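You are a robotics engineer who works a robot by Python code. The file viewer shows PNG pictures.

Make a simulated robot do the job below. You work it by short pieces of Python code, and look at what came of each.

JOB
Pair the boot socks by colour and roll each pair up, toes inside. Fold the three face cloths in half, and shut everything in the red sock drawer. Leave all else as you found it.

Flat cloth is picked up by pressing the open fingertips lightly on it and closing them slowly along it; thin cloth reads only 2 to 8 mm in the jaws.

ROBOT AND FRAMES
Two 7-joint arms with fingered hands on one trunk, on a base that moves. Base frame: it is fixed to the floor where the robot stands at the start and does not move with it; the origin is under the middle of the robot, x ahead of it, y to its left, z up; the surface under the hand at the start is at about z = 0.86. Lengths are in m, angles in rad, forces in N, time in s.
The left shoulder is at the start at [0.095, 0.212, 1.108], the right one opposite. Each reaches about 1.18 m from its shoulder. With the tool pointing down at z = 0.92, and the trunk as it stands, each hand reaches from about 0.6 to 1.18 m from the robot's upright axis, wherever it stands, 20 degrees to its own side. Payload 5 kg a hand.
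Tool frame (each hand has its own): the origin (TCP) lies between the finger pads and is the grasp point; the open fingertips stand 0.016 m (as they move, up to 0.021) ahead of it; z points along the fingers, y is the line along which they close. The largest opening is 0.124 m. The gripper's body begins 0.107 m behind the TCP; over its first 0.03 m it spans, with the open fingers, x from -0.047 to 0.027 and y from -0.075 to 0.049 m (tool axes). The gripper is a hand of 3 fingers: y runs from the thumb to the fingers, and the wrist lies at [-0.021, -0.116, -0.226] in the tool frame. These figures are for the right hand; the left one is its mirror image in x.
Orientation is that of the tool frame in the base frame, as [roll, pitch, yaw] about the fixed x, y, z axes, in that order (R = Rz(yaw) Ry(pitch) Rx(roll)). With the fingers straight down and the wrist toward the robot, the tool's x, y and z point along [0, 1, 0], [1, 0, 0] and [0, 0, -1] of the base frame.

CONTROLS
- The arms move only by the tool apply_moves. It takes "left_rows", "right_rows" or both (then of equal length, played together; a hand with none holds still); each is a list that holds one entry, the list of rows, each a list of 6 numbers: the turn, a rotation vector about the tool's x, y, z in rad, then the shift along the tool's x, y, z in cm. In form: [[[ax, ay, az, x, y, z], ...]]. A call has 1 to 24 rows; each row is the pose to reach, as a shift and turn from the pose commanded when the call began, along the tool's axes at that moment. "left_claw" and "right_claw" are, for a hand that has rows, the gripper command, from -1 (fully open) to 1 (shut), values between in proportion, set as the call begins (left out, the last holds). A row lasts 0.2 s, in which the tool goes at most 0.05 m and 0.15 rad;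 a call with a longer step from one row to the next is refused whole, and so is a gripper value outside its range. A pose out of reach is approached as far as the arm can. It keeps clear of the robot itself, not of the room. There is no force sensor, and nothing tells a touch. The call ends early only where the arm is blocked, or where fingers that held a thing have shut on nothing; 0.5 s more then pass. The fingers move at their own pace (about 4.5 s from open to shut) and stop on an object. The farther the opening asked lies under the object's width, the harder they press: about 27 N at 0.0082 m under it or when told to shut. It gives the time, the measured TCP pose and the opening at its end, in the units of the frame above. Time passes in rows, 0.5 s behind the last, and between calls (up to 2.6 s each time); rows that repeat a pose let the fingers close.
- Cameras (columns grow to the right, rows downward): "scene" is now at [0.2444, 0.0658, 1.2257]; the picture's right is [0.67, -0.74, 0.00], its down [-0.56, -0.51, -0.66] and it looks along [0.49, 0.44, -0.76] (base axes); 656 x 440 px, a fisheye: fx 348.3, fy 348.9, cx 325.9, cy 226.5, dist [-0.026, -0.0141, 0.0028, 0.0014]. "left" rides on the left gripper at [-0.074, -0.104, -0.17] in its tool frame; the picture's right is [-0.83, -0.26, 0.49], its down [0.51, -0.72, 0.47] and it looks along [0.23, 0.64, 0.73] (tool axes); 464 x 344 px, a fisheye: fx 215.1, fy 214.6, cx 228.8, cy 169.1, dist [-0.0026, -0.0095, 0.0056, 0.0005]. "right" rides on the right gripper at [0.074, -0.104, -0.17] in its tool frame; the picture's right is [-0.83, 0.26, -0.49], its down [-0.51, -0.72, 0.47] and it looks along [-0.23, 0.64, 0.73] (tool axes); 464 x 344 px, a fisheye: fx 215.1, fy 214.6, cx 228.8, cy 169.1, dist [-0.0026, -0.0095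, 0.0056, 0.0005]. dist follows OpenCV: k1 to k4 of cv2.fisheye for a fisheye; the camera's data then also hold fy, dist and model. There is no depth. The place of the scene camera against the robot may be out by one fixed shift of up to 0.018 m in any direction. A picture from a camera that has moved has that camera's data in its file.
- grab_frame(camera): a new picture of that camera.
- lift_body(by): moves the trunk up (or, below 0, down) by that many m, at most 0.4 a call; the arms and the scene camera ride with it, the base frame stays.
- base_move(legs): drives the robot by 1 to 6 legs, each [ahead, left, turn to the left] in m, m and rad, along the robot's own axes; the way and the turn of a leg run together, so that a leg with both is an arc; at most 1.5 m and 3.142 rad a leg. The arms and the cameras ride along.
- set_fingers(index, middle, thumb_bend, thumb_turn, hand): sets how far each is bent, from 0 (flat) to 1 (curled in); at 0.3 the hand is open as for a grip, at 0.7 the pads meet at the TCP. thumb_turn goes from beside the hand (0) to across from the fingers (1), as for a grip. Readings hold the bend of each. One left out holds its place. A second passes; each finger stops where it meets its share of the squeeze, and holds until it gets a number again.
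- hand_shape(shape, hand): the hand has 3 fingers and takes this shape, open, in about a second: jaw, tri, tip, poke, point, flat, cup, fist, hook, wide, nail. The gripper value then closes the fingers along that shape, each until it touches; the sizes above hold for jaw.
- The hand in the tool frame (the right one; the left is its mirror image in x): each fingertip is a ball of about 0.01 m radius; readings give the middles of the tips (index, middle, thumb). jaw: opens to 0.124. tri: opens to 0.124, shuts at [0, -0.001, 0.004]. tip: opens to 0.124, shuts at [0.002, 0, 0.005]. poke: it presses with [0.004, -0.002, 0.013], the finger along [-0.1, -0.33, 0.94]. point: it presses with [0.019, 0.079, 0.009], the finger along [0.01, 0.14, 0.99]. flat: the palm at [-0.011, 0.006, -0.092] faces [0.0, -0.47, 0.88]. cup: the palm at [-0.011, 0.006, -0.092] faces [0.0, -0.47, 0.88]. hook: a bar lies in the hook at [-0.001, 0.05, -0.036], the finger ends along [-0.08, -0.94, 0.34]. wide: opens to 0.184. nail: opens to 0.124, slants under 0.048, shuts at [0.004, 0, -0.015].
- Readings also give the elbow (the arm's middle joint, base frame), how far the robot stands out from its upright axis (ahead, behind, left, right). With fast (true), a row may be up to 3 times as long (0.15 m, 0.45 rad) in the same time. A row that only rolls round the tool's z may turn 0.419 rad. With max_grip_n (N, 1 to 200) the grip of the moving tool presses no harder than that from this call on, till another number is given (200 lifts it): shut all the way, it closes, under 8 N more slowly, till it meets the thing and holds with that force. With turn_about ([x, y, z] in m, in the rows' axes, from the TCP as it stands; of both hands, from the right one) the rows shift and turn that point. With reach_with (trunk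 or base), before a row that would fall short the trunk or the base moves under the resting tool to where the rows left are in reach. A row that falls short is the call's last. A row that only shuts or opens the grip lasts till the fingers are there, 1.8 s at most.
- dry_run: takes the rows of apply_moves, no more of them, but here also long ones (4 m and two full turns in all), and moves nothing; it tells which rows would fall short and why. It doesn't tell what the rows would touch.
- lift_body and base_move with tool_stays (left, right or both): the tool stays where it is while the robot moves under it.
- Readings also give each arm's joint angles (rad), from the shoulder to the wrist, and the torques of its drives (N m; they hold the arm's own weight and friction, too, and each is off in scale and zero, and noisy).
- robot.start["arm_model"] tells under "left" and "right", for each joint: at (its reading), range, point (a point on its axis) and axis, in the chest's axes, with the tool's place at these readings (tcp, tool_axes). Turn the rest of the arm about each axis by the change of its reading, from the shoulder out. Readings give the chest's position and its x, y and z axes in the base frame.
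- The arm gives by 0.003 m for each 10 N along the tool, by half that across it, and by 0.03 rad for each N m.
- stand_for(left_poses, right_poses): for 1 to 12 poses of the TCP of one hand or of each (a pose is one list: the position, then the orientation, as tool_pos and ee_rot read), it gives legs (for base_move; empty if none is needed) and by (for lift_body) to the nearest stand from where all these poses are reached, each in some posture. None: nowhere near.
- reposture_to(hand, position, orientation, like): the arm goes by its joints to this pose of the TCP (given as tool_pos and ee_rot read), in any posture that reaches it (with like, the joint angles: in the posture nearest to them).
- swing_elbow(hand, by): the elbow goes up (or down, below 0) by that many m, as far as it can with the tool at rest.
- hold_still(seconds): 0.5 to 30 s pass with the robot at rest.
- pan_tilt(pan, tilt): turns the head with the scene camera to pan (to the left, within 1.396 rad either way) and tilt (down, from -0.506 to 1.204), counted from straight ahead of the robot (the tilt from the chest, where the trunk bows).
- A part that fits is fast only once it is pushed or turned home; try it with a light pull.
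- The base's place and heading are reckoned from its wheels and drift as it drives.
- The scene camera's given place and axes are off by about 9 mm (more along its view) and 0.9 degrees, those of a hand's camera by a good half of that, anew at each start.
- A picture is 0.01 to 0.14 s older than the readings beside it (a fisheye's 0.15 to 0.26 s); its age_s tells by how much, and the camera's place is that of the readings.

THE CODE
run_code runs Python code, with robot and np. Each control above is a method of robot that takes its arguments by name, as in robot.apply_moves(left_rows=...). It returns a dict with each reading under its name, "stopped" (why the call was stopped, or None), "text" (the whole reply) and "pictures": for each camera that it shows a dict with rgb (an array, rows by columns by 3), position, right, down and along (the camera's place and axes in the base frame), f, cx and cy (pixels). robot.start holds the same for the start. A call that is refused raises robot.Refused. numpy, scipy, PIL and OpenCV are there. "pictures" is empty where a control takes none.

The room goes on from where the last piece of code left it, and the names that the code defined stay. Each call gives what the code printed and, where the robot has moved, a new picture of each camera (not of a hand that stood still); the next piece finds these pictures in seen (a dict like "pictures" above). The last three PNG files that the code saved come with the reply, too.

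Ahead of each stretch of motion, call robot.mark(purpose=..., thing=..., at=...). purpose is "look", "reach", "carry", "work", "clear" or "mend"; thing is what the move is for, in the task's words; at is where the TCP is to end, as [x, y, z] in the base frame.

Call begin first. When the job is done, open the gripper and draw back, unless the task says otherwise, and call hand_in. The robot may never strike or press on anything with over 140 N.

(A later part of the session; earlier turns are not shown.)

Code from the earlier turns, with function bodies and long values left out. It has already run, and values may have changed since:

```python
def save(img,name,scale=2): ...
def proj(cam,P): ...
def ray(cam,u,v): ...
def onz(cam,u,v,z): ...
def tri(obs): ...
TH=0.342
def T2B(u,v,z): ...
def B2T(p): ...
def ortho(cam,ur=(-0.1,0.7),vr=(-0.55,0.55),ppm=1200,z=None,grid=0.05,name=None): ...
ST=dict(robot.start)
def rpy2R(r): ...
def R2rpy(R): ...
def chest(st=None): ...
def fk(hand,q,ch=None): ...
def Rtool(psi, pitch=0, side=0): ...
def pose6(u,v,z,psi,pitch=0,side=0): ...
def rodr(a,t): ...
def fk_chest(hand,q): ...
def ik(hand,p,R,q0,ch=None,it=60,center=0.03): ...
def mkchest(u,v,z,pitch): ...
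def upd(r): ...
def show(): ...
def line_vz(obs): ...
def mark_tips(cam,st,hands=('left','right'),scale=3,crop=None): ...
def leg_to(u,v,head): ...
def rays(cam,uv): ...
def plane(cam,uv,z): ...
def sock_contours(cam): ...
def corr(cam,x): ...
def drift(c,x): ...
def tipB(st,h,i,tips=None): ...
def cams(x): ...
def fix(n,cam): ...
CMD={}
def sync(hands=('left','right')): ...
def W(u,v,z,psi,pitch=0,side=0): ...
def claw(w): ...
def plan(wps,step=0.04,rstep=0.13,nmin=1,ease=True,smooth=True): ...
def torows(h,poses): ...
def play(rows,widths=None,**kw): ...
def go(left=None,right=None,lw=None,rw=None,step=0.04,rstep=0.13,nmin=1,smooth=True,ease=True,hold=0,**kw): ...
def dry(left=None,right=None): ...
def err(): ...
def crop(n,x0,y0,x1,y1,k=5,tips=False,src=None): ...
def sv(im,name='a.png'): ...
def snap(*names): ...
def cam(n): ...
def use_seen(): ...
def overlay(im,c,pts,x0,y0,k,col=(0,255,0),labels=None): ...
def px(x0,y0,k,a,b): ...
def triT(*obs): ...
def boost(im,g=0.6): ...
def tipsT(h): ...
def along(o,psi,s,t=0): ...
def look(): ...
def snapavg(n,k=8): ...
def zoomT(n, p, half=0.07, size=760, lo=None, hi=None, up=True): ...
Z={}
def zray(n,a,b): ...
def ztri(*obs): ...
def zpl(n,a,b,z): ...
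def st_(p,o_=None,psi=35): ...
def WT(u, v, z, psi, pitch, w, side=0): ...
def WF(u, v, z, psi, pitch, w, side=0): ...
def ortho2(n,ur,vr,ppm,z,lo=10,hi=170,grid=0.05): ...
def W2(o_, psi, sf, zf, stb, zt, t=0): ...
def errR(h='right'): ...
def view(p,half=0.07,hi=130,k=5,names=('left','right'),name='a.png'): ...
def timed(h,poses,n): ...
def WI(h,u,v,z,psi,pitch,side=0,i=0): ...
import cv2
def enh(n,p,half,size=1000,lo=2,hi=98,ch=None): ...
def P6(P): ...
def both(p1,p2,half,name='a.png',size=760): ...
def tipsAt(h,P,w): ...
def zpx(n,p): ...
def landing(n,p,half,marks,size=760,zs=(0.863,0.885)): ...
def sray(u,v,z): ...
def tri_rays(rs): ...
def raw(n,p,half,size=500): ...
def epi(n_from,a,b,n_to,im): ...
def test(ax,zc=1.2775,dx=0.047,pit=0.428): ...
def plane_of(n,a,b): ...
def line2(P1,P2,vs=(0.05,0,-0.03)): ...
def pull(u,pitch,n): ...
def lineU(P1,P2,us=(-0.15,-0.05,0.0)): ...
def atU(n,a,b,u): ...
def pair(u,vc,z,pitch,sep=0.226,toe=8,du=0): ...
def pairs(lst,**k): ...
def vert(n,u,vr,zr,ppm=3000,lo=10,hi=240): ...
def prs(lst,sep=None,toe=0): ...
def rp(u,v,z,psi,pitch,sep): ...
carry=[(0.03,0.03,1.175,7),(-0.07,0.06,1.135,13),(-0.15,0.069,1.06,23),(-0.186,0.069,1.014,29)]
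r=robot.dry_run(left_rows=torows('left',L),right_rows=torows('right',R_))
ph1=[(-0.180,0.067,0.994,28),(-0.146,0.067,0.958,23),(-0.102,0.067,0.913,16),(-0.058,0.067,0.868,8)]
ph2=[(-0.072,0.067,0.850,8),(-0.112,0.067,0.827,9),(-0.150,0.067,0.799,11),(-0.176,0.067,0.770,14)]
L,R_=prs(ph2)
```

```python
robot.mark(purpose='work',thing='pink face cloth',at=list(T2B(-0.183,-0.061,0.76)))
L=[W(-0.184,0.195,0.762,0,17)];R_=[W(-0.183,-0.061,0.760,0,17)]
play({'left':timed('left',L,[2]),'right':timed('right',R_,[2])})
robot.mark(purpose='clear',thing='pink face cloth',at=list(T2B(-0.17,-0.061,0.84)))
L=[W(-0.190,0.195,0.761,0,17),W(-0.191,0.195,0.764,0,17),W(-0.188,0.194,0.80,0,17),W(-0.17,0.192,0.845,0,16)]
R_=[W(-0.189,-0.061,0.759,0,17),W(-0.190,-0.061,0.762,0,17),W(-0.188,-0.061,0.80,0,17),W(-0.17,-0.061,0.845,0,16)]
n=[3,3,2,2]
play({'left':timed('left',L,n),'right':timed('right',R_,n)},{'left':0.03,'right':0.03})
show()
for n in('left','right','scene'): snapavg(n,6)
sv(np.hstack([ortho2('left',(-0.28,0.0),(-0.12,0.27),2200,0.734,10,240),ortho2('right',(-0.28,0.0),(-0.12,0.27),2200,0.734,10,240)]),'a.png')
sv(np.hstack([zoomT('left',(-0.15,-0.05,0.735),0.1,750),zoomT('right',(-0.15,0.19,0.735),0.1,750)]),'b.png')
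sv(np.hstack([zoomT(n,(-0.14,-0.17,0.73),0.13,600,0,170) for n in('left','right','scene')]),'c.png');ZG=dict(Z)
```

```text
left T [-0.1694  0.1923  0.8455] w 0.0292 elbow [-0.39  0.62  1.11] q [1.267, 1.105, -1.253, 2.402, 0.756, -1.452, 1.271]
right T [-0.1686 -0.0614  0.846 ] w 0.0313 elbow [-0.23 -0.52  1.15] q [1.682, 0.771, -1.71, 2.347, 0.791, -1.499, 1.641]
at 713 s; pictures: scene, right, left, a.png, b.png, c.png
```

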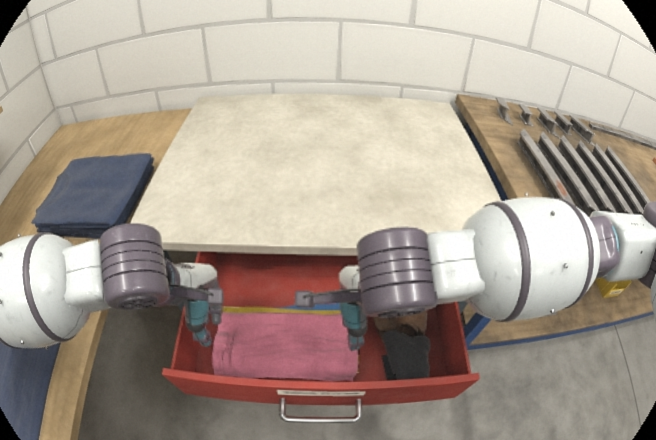

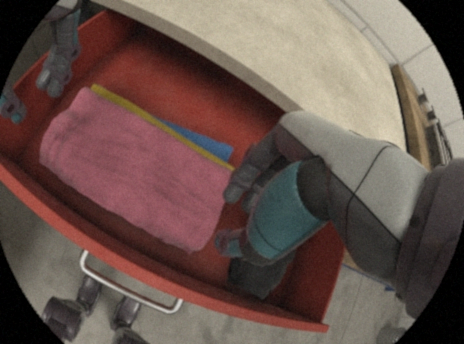

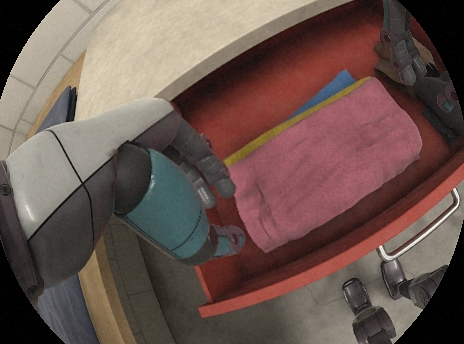

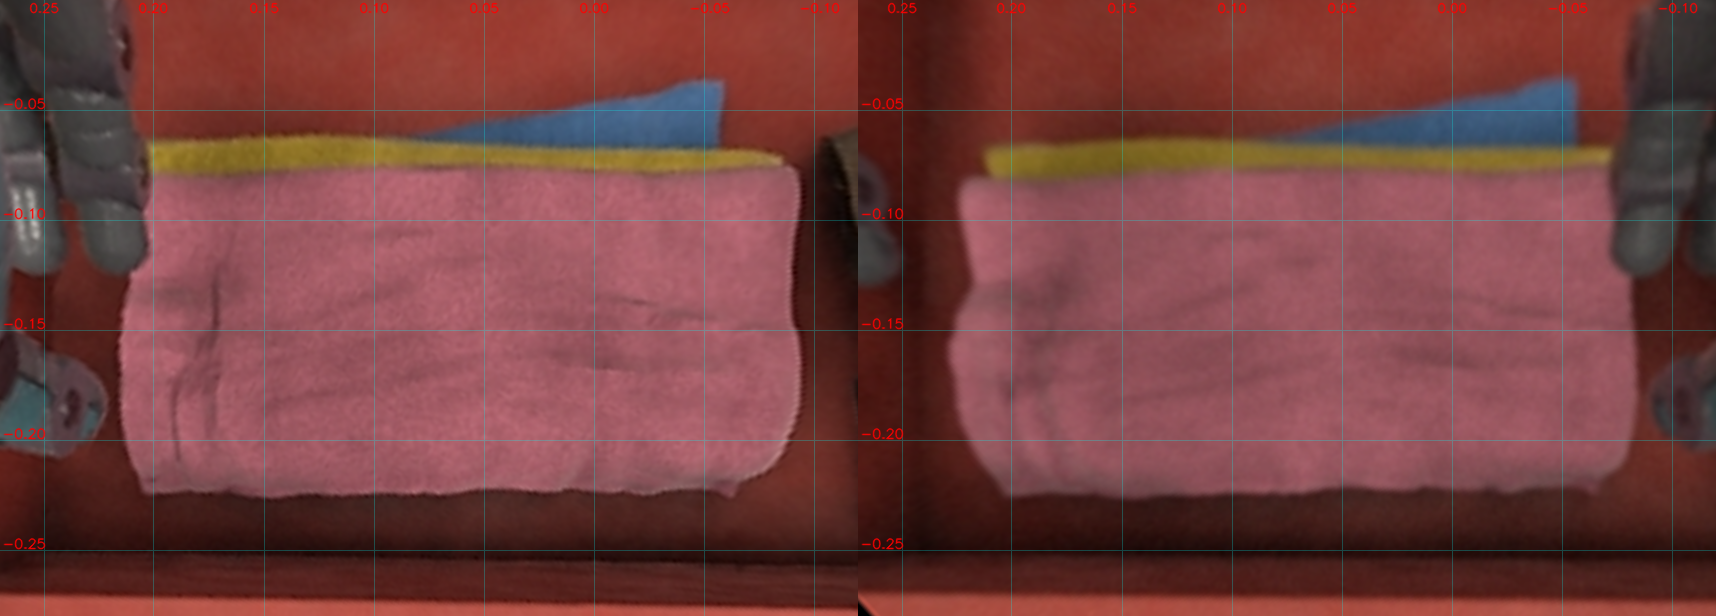

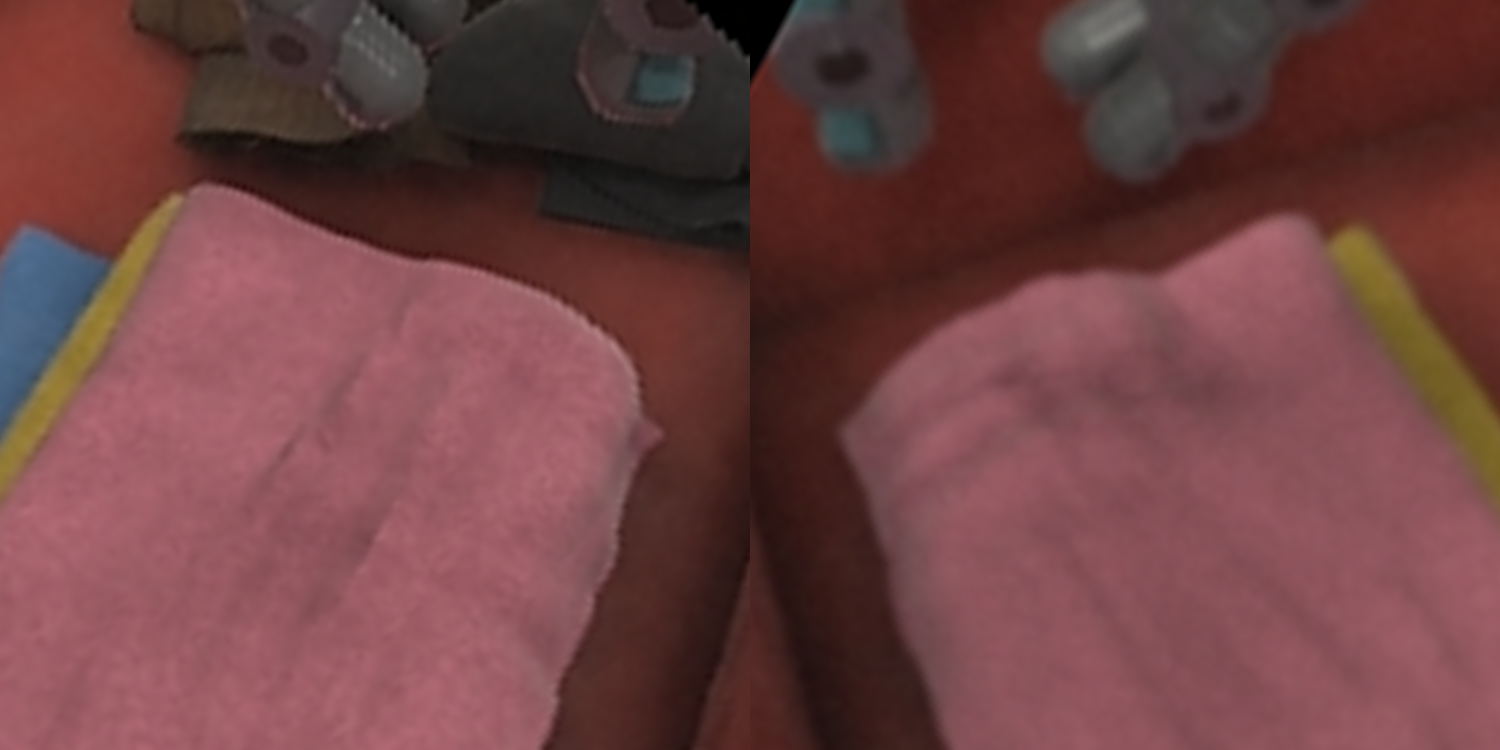

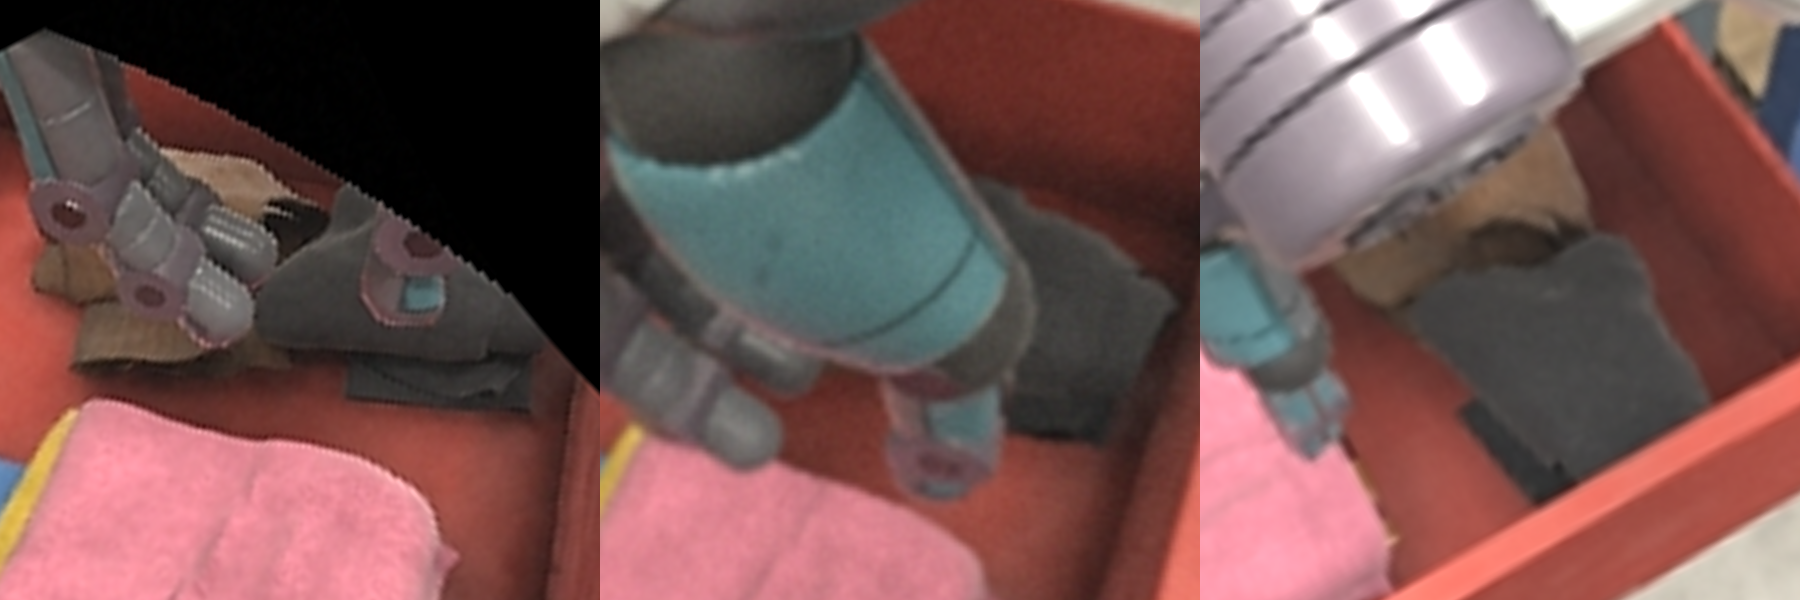

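```python
print(B2T(np.zeros(3)).round(3))
print({k:v for k,v in ST.items() if any(s in k for s in('base','stand','chest','trunk','pan','tilt','body'))})
# handle and panel from the cameras
sv(np.hstack([zoomT(n,(-0.312,-0.006,0.745),0.11,600,10,240) for n in('left','right','scene')]),'a.png');ZH=dict(Z)
```

```text
[-0.602 -0.177  0.   ]
{'trunk travel left (down, up)': [-0.46, 0.103], 'stands out': [0.56, 0.26, 0.71, 0.6], 'chest position': [-0.0545, 0.1671, 1.277], 'chest axes': [[0.8573, 0.3034, -0.4158], [-0.3336, 0.9427, 0.0], [0.392, 0.1387, 0.9095]], 'head pan, tilt': [0.0, 0.85]}
at 713 s; pictures: a.png
```

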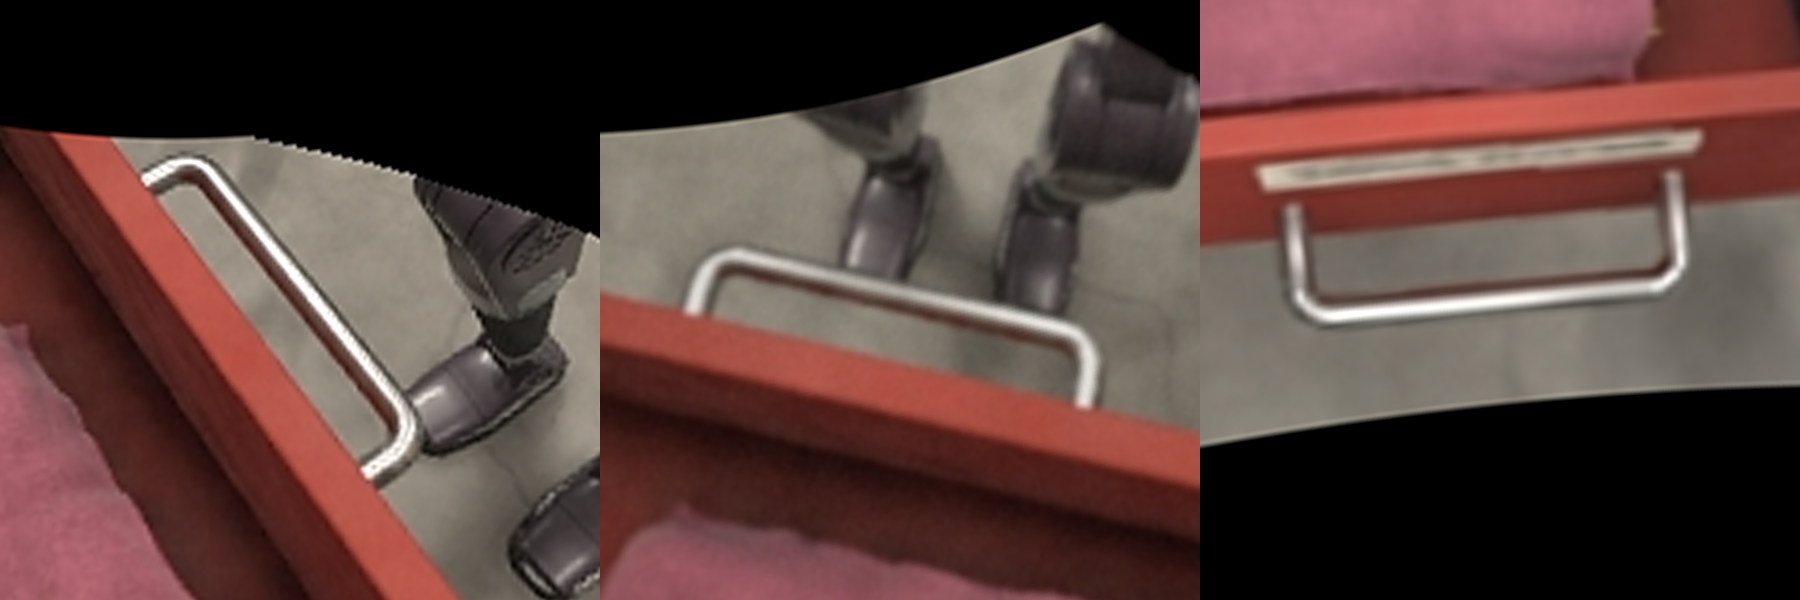

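```python
print('bar right end',ztri(('left',190,165),('right',483,338),('scene',470,278)))
print('bar left end',ztri(('left',408,425),('right',125,258),('scene',112,312)))
L=[W(-0.155,0.205,0.892,-4,15)];R_=[W(-0.16,-0.035,0.886,0,15)]
r=robot.dry_run(left_rows=torows('left',L),right_rows=torows('right',R_));print(r['text'][:100])
print(ST['robot x, y, heading'],TH)
```

```text
bar right end (array([-0.296, -0.008,  0.85 ]), [0.0165, 0.0552, 0.0591])
bar left end (array([-0.298,  0.028,  0.835]), [0.0465, 0.0742, 0.0383])
every row is in reach
left fingertips at the last pose, as now bent (base frame): [[0.319, 0.508, 0.
[-0.0963, 0.1494, 0.341] 0.342
at 713 s; pictures: scene
```

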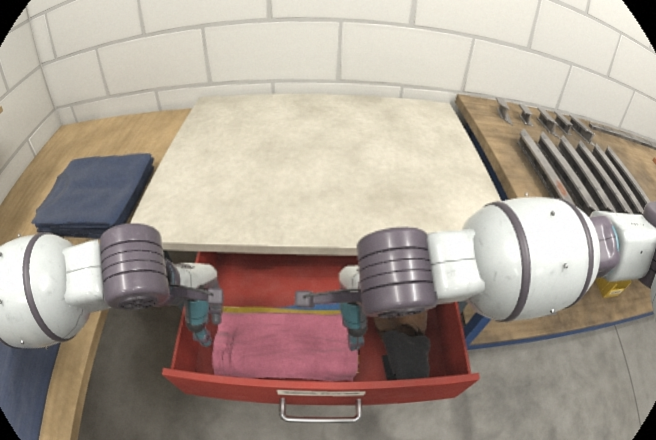

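```python
print('bar right end',ztri(('left',190,165),('right',125,258),('scene',470,278)))
print('bar left end',ztri(('left',408,425),('right',483,338),('scene',112,312)))
snapavg('scene',6);REF=ortho2('scene',(-0.36,0.06),(-0.3,0.3),2000,0.745,10,240)
robot.mark(purpose='reach',thing='red sock drawer handle',at=list(T2B(-0.36,-0.035,0.886)))
go(left=L,right=R_,step=0.02)
r=upd(robot.base_move(legs=[[-0.2,0,0]]));sync();show();print(ST['robot x, y, heading'])
for n in('left','right','scene'): snapavg(n,6)
sv(np.hstack([zoomT(n,(-0.312,-0.006,0.745),0.11,600,10,240) for n in('left','right','scene')]),'a.png');ZH=dict(Z)
sv(np.vstack([REF[400:],ortho2('scene',(-0.36,0.06),(-0.3,0.3),2000,0.745,10,240)[400:]]),'b.png')
```

```text
bar right end (array([-0.31 , -0.069,  0.758]), [0.0028, 0.0006, 0.003])
bar left end (array([-0.31 ,  0.06 ,  0.756]), [0.0025, 0.0009, 0.0027])
left T [-0.3507  0.2046  0.8921] w 0.0292 elbow [-0.59  0.63  1.14] q [1.344, 1.145, -1.211, 2.414, 0.866, -1.445, 1.166]
right T [-0.3558 -0.0353  0.8857] w 0.0313 elbow [-0.41 -0.5   1.17] q [1.733, 0.71, -1.663, 2.351, 0.857, -1.562, 1.667]
[-0.2825, 0.0859, 0.334]
at 716 s; pictures: scene, right, left, a.png, b.png
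```

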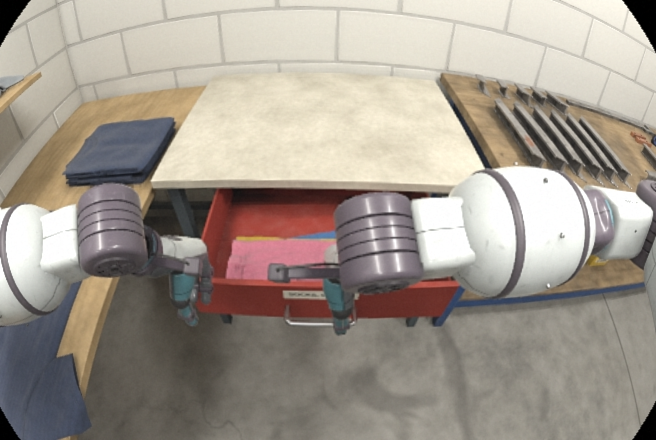

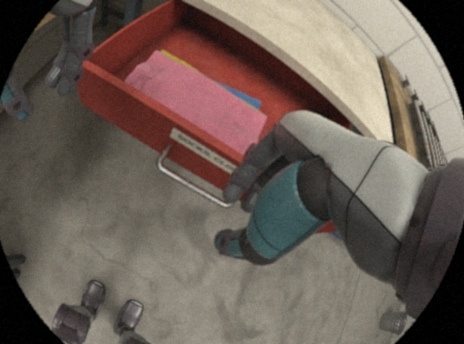

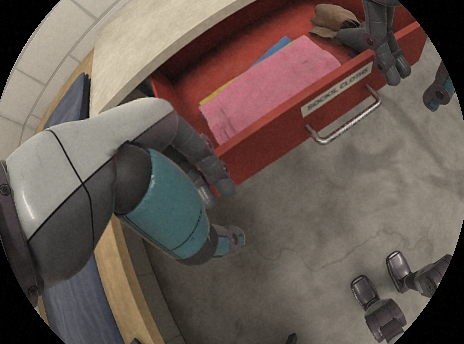

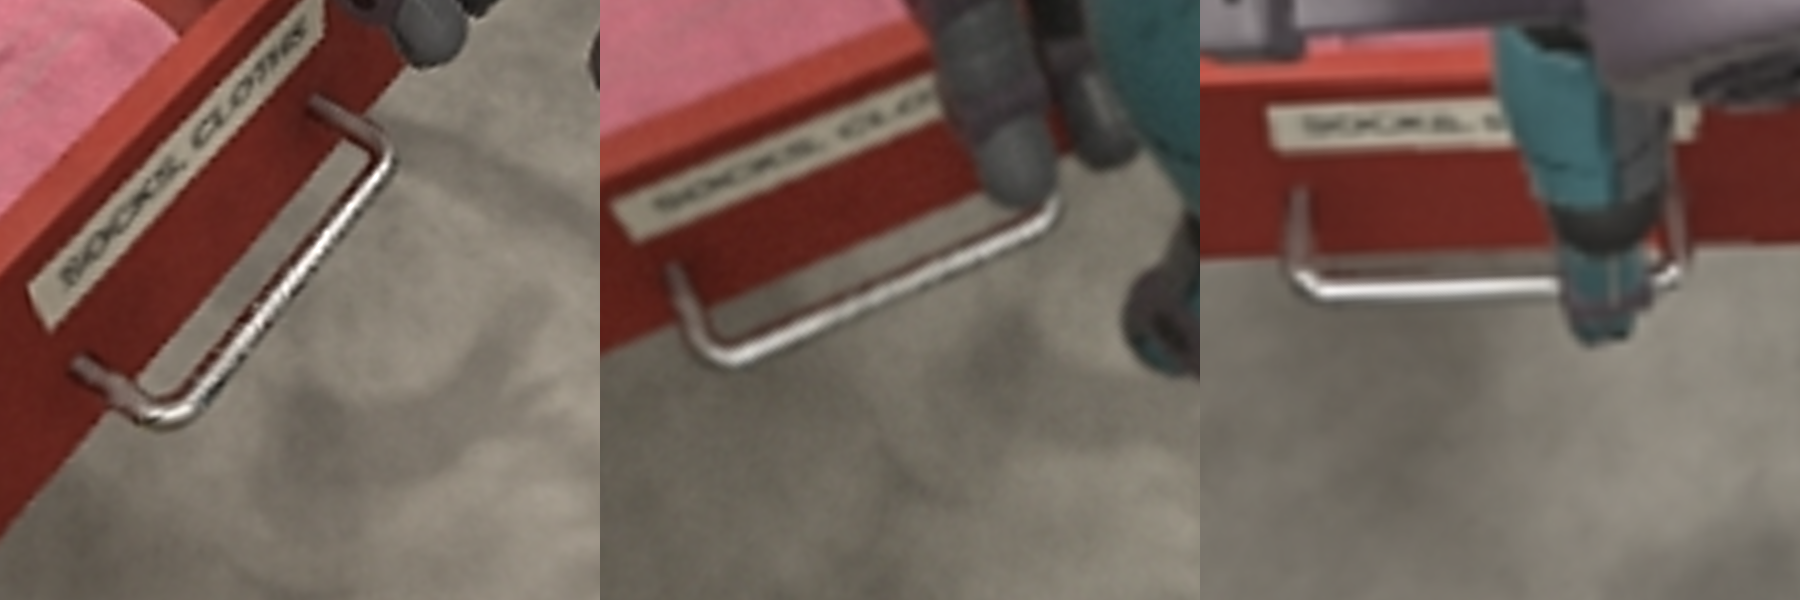

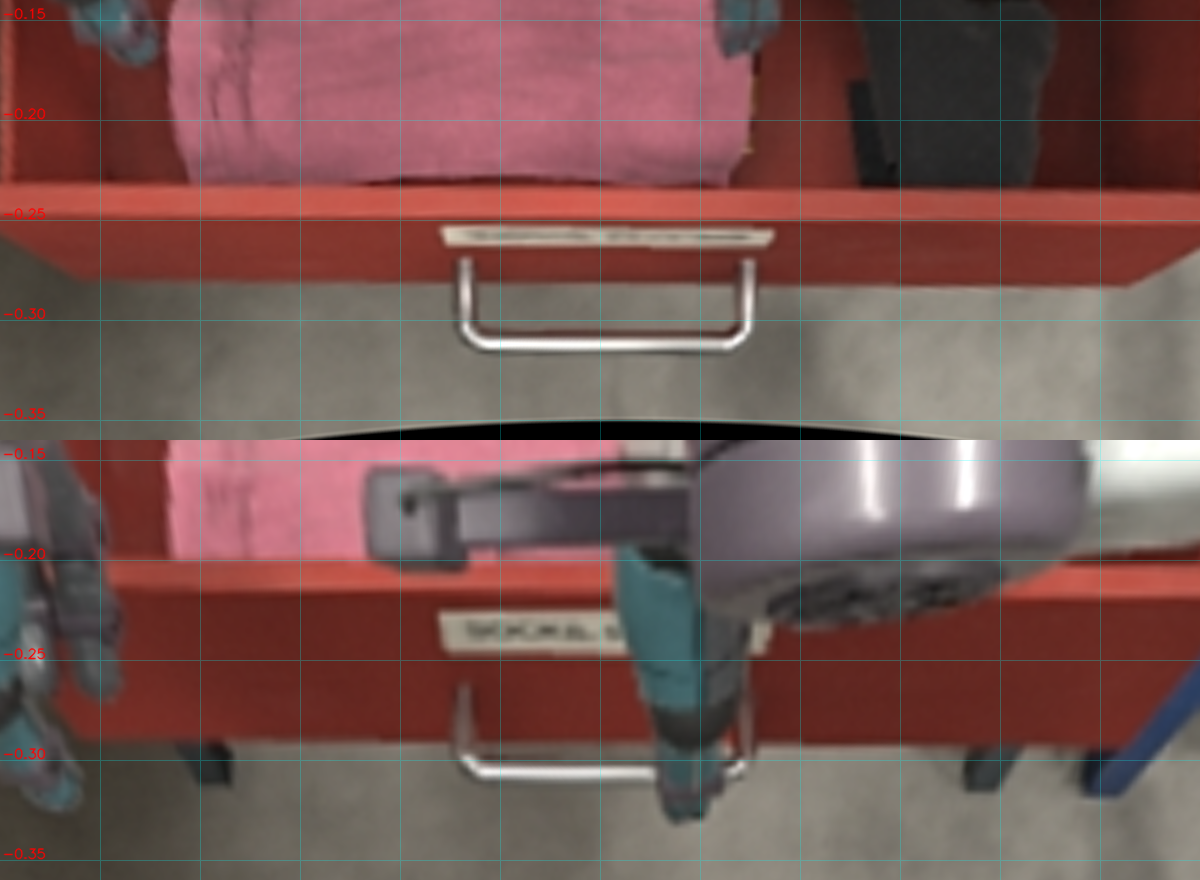

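```python
print('bar right end',ztri(('left',387,160),('right',448,215),('scene',472,275)))
print('bar left end',ztri(('left',172,417),('right',122,357),('scene',112,287)))
print('bar left end, hands only',ztri(('left',172,417),('right',122,357)))
print('left post base',ztri(('left',78,365),('right',72,265),('scene',98,190)))
R_=[W(-0.362,-0.025,0.845,0,6),W(-0.352,-0.014,0.805,0,-12),W(-0.330,-0.011,0.782,0,-26),W(-0.308,-0.011,0.744,0,-28)]
r=robot.dry_run(right_rows=torows('right',R_+[W(-0.17,-0.011,0.744,0,-28),W(-0.02,-0.011,0.744,0,-32)]));print(r['text'][:400])
```

```text
bar right end (array([-0.309, -0.068,  0.757]), [0.0009, 0.001, 0.0008])
bar left end (array([-0.308,  0.061,  0.757]), [0.0025, 0.0004, 0.0024])
bar left end, hands only (array([-0.308,  0.06 ,  0.76 ]), [0.0013, 0.0013])
left post base (array([-0.272,  0.065,  0.763]), [0.0015, 0.0015, 0.0024])
every row is in reach
right fingertips at the last pose, as now bent (base frame): [[0.511, 0.367, 0.753], [0.52, 0.344, 0.753], [0.473, 0.345, 0.727]]
at 716 s; pictures: scene
```

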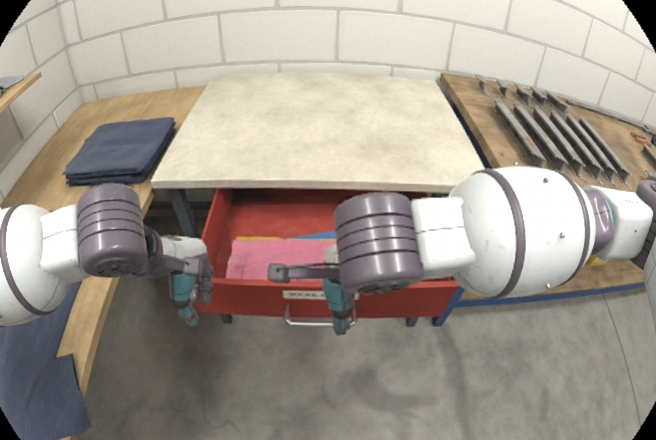

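```python
R_=[W(-0.362,-0.024,0.845,0,5),W(-0.350,-0.011,0.812,0,-14),W(-0.328,-0.007,0.788,0,-27),W(-0.3085,-0.007,0.750,0,-28)]
robot.mark(purpose='reach',thing='red sock drawer handle',at=list(R_[-1][0]))
go(right=R_,rw=0.023,step=0.018)
show();print(tipsT('right'))
for n in('left','right'): snapavg(n,4)
sv(np.hstack([zoomT(n,(-0.309,-0.006,0.755),0.06,700,10,240) for n in('left','right')]),'a.png')
```

```text
left T [-0.3512  0.2044  0.8924] w 0.0292 elbow [-0.59  0.63  1.14] q [1.344, 1.145, -1.211, 2.412, 0.866, -1.445, 1.166]
right T [-0.3095 -0.0071  0.7504] w 0.0228 elbow [-0.41 -0.43  1.05] q [1.501, 0.532, -2.08, 2.175, -0.307, -1.719, 1.976]
[array([-0.2884,  0.0011,  0.7559]), array([-0.2884, -0.0227,  0.7559]), array([-0.3274, -0.0074,  0.7376])]
at 719 s; pictures: scene, right, a.png
```

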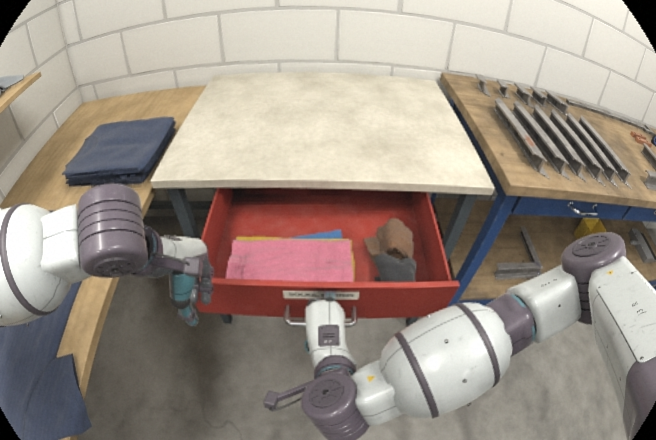

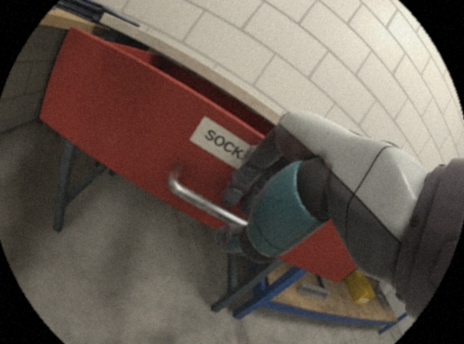

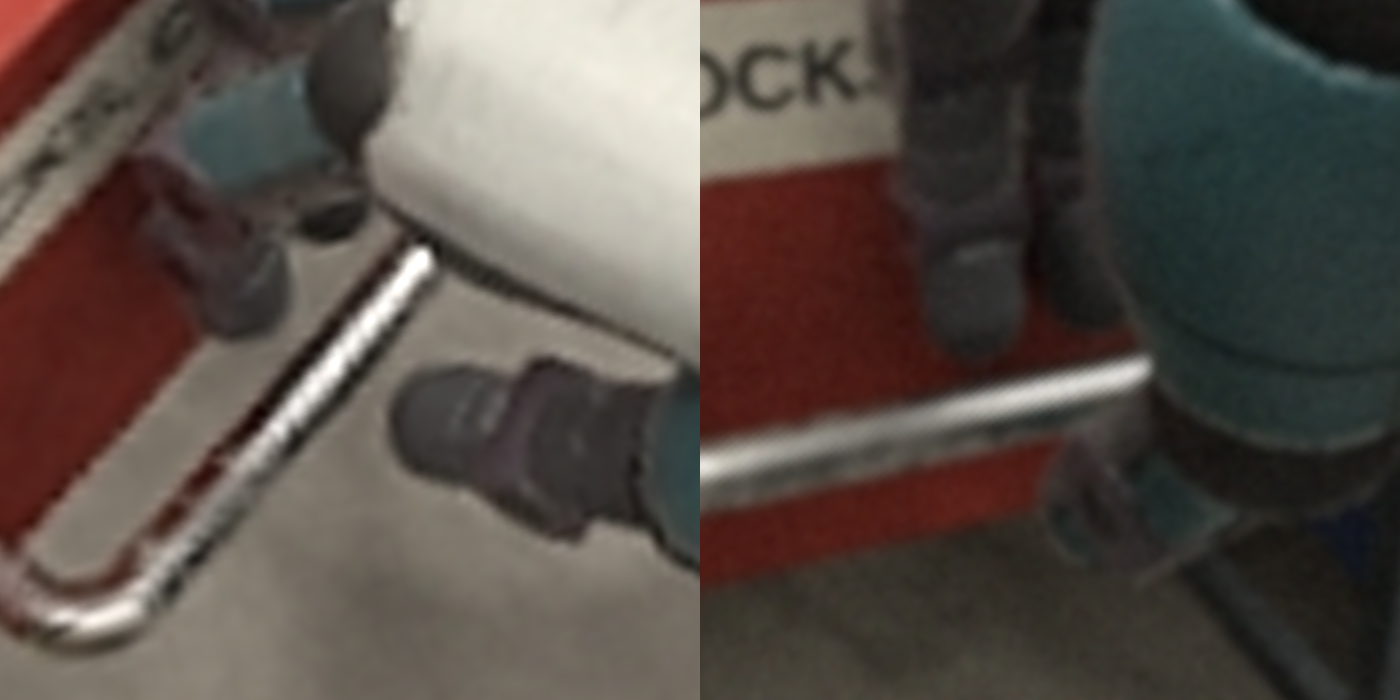

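```python
robot.mark(purpose='work',thing='red sock drawer',at=list(T2B(-0.025,-0.007,0.745)))
P=W(-0.306,-0.007,0.745,0,-28)
play({'right':timed('right',[P,P],[2,4])},{'right':0})
show();print(tipsT('right'))
def push(us,pitch=-28):
    play({'right':[W(u,-0.007,0.745,0,pitch) for u in us]})
    p=B2T(ST['right_tool_pos']);print(us[-1],p.round(4),'lag',round(us[-1]-p[0],4),ST['right_grip_width'],tipsT('right'))
s=np.linspace(0,1,17)[1:];s=(1-np.cos(np.pi*s))/2
push(list(-0.306+s*0.236))
for n in('left','right','scene'): snapavg(n,4)
sv(np.hstack([zoomT(n,(-0.05,0.0,0.78),0.16,600,10,240) for n in('left','right','scene')]),'a.png')
```

```text
left T [-0.3508  0.2048  0.8922] w 0.0292 elbow [-0.59  0.63  1.14] q [1.344, 1.145, -1.211, 2.412, 0.866, -1.445, 1.166]
right T [-0.305  -0.0068  0.7445] w 0.0048 elbow [-0.41 -0.43  1.05] q [1.497, 0.531, -2.079, 2.159, -0.311, -1.705, 1.977]
[array([-0.2926, -0.0009,  0.7443]), array([-0.2923, -0.0223,  0.7458]), array([-0.3151, -0.0067,  0.7352])]
-0.07 [-0.0775 -0.0086  0.7432] lag 0.0075 0.0031 [array([-0.0714, -0.0023,  0.7431]), array([-0.0707, -0.0253,  0.7434]), array([-0.0902, -0.0093,  0.7321])]
at 724 s; pictures: scene, right, a.png
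```

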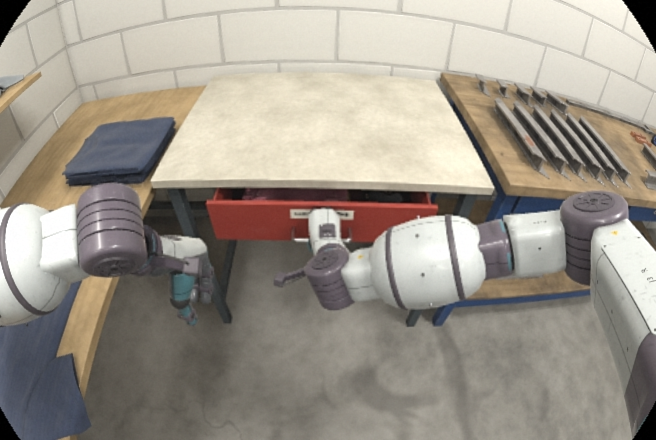

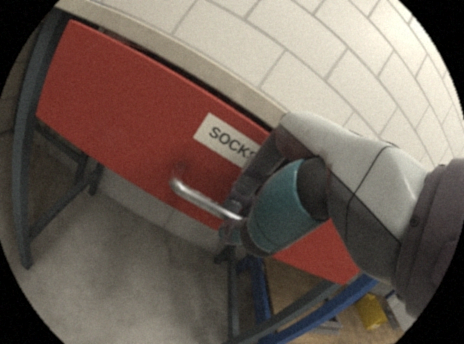

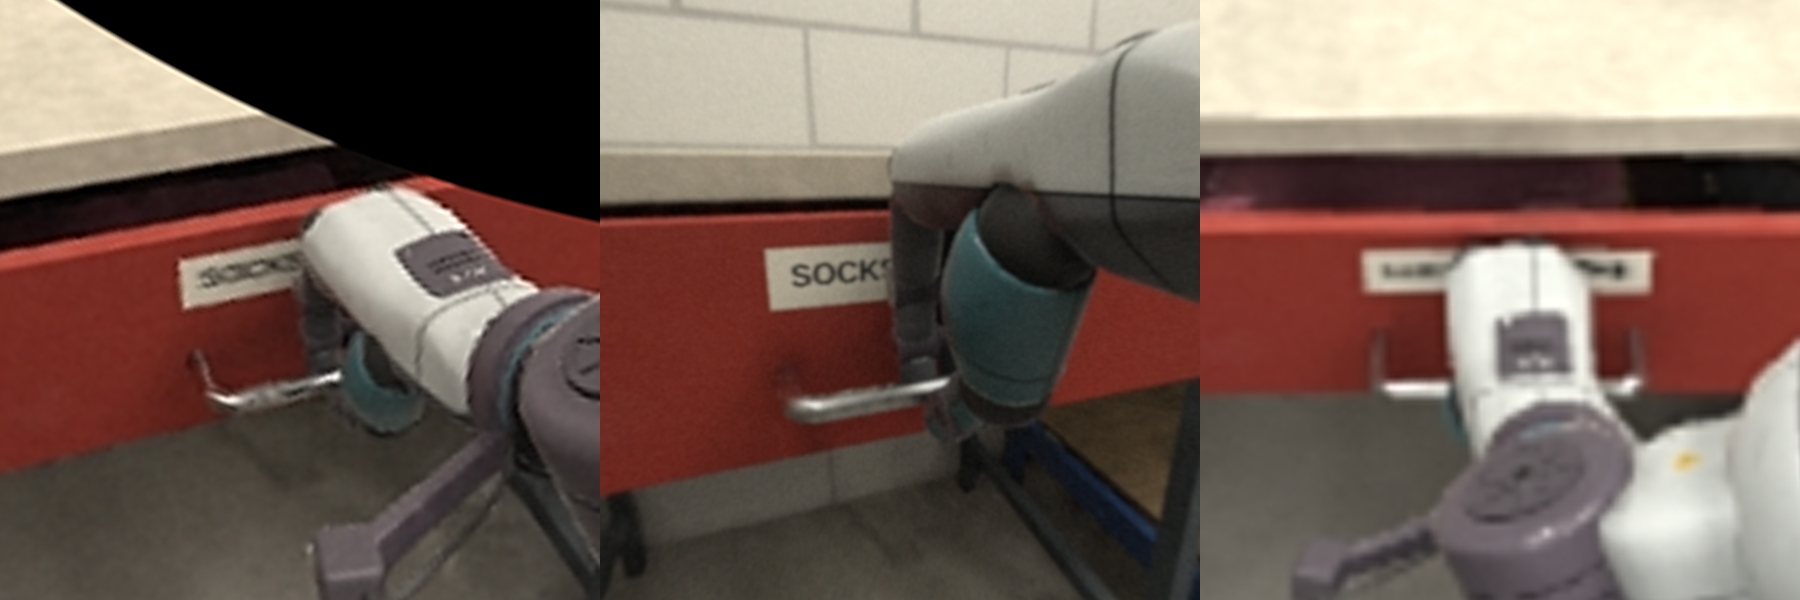

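```python
def push2(us,pitch=-29):
    rows=[W(u,-0.007,0.744,0,pitch) for u in us]
    r=upd(robot.apply_moves(right_rows=torows('right',rows)));CMD['right']=rows[-1]
    p=B2T(ST['right_tool_pos']);print(us[-1],p.round(4),'lag',round(us[-1]-p[0],4),ST['right_grip_width'],tipsT('right'),r.get('stopped'));return us[-1]-p[0]
lag=push2([-0.062,-0.051,-0.041,-0.033,-0.027,-0.022,-0.018,-0.015])
for n in('left','right','scene'): snapavg(n,4)
sv(np.hstack([zoomT(n,(0.0,0.12,0.79),0.16,600,10,240) for n in('left','right','scene')]),'a.png')
```

```text
-0.015 [-0.0225 -0.0087  0.7416] lag 0.0075 0.0031 [array([-0.017 , -0.0032,  0.7409]), array([-0.0167, -0.0248,  0.7427]), array([-0.0346, -0.0096,  0.7308])] None
at 726 s; pictures: scene, right, a.png
```

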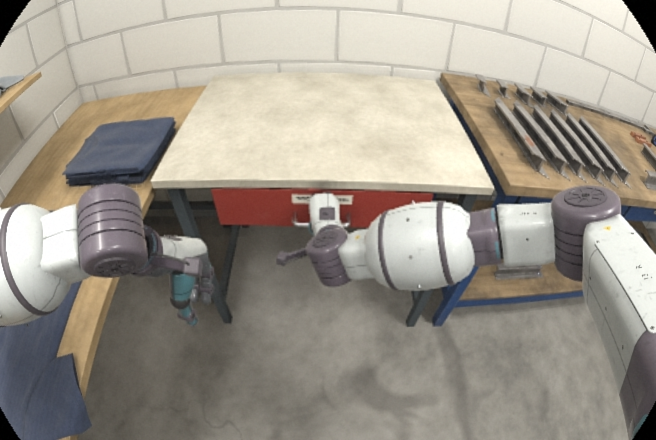

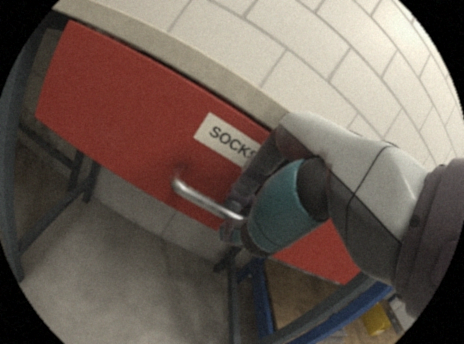

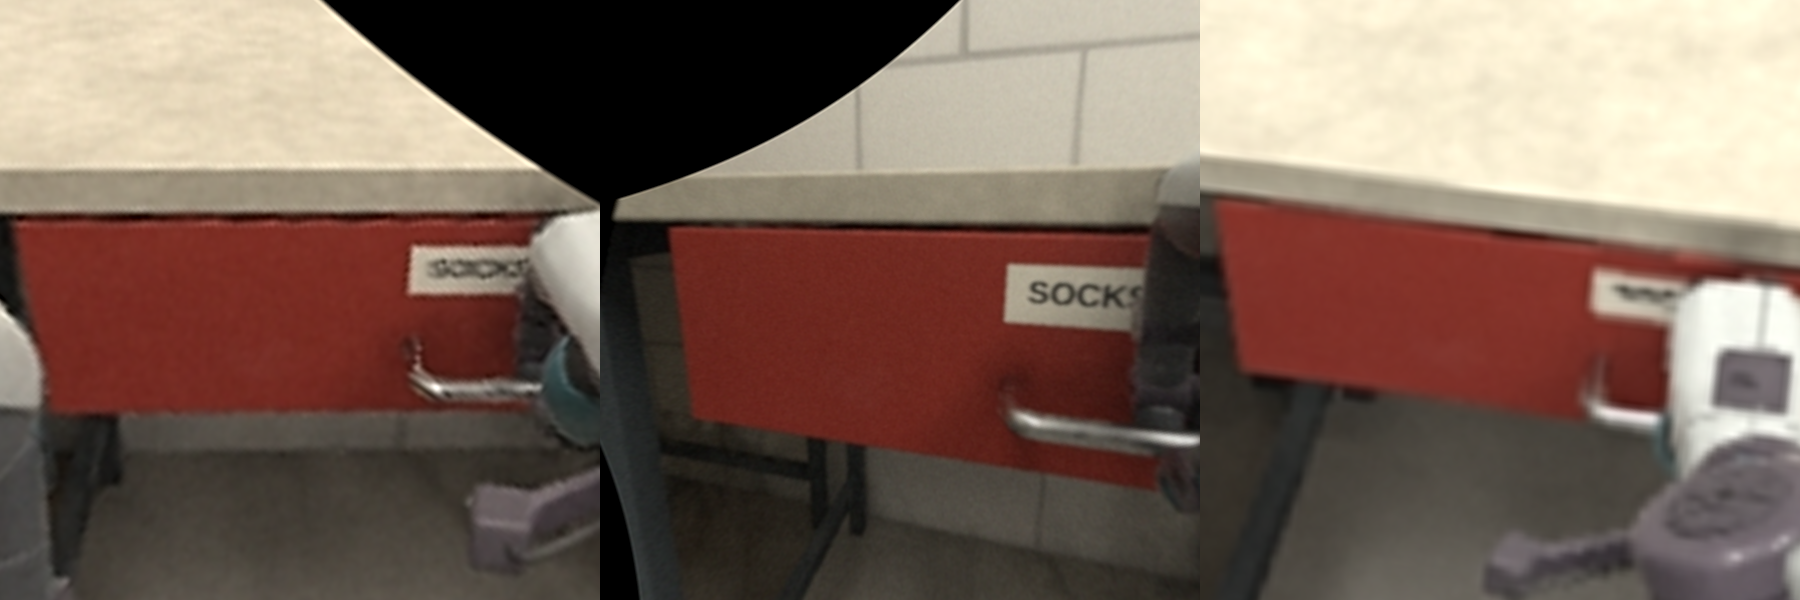

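```python
lag=push2([-0.012,-0.009])
for n in('left','right','scene'): snapavg(n,4)
sv(np.hstack([zoomT(n,(0.0,0.12,0.79),0.16,600,10,240) for n in('left','right','scene')]),'a.png')
```

```text
-0.009 [-0.0186 -0.0088  0.7415] lag 0.0096 0.0031 [array([-0.0148, -0.0025,  0.7415]), array([-0.0141, -0.0251,  0.7419]), array([-0.0306, -0.0096,  0.7307])] None
at 727 s; pictures: scene, right, a.png
```

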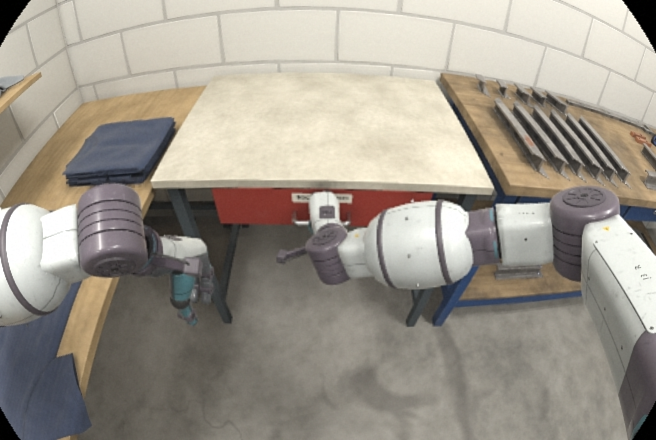

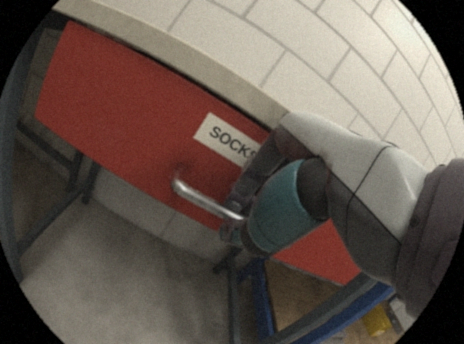

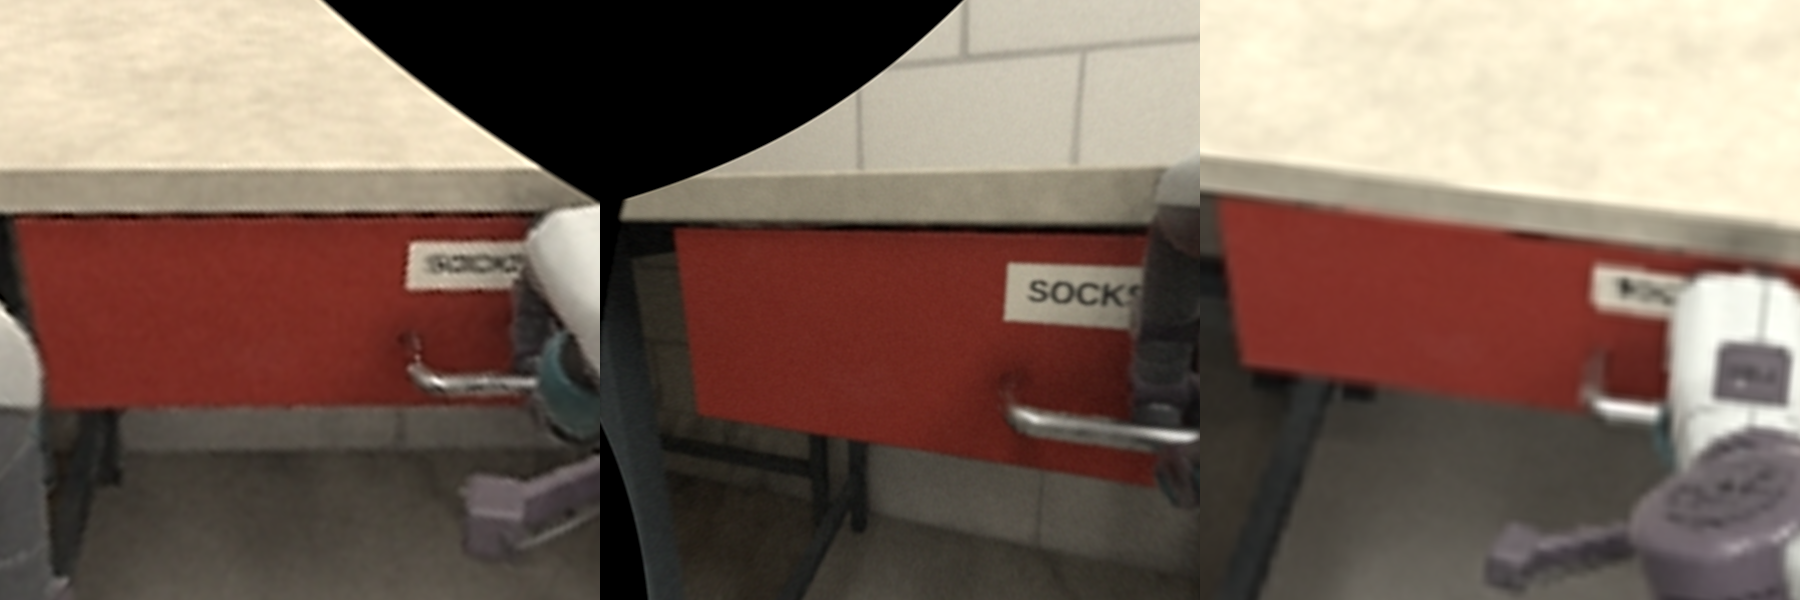

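```python
def labelpos():
    snapavg('left',8);return zoomT('left',(0.0,0.07,0.79),0.06,600,10,240)
a=labelpos()
lag=push2([-0.005])
b=labelpos()
g=lambda im:cv2.cvtColor(im,cv2.COLOR_RGB2GRAY).astype(np.float32)
print(cv2.phaseCorrelate(g(a)[130:330,230:420],g(b)[130:330,230:420]))
sv(np.hstack([a,b]),'a.png')
```

```text
-0.005 [-0.0174 -0.0086  0.7417] lag 0.0124 0.0031 [array([-0.0141, -0.0024,  0.7409]), array([-0.0137, -0.025 ,  0.7414]), array([-0.0297, -0.0092,  0.7309])] None
((0.3907249599497362, -0.09696791768084267), 0.5707563018798828)
at 728 s; pictures: scene, a.png
```

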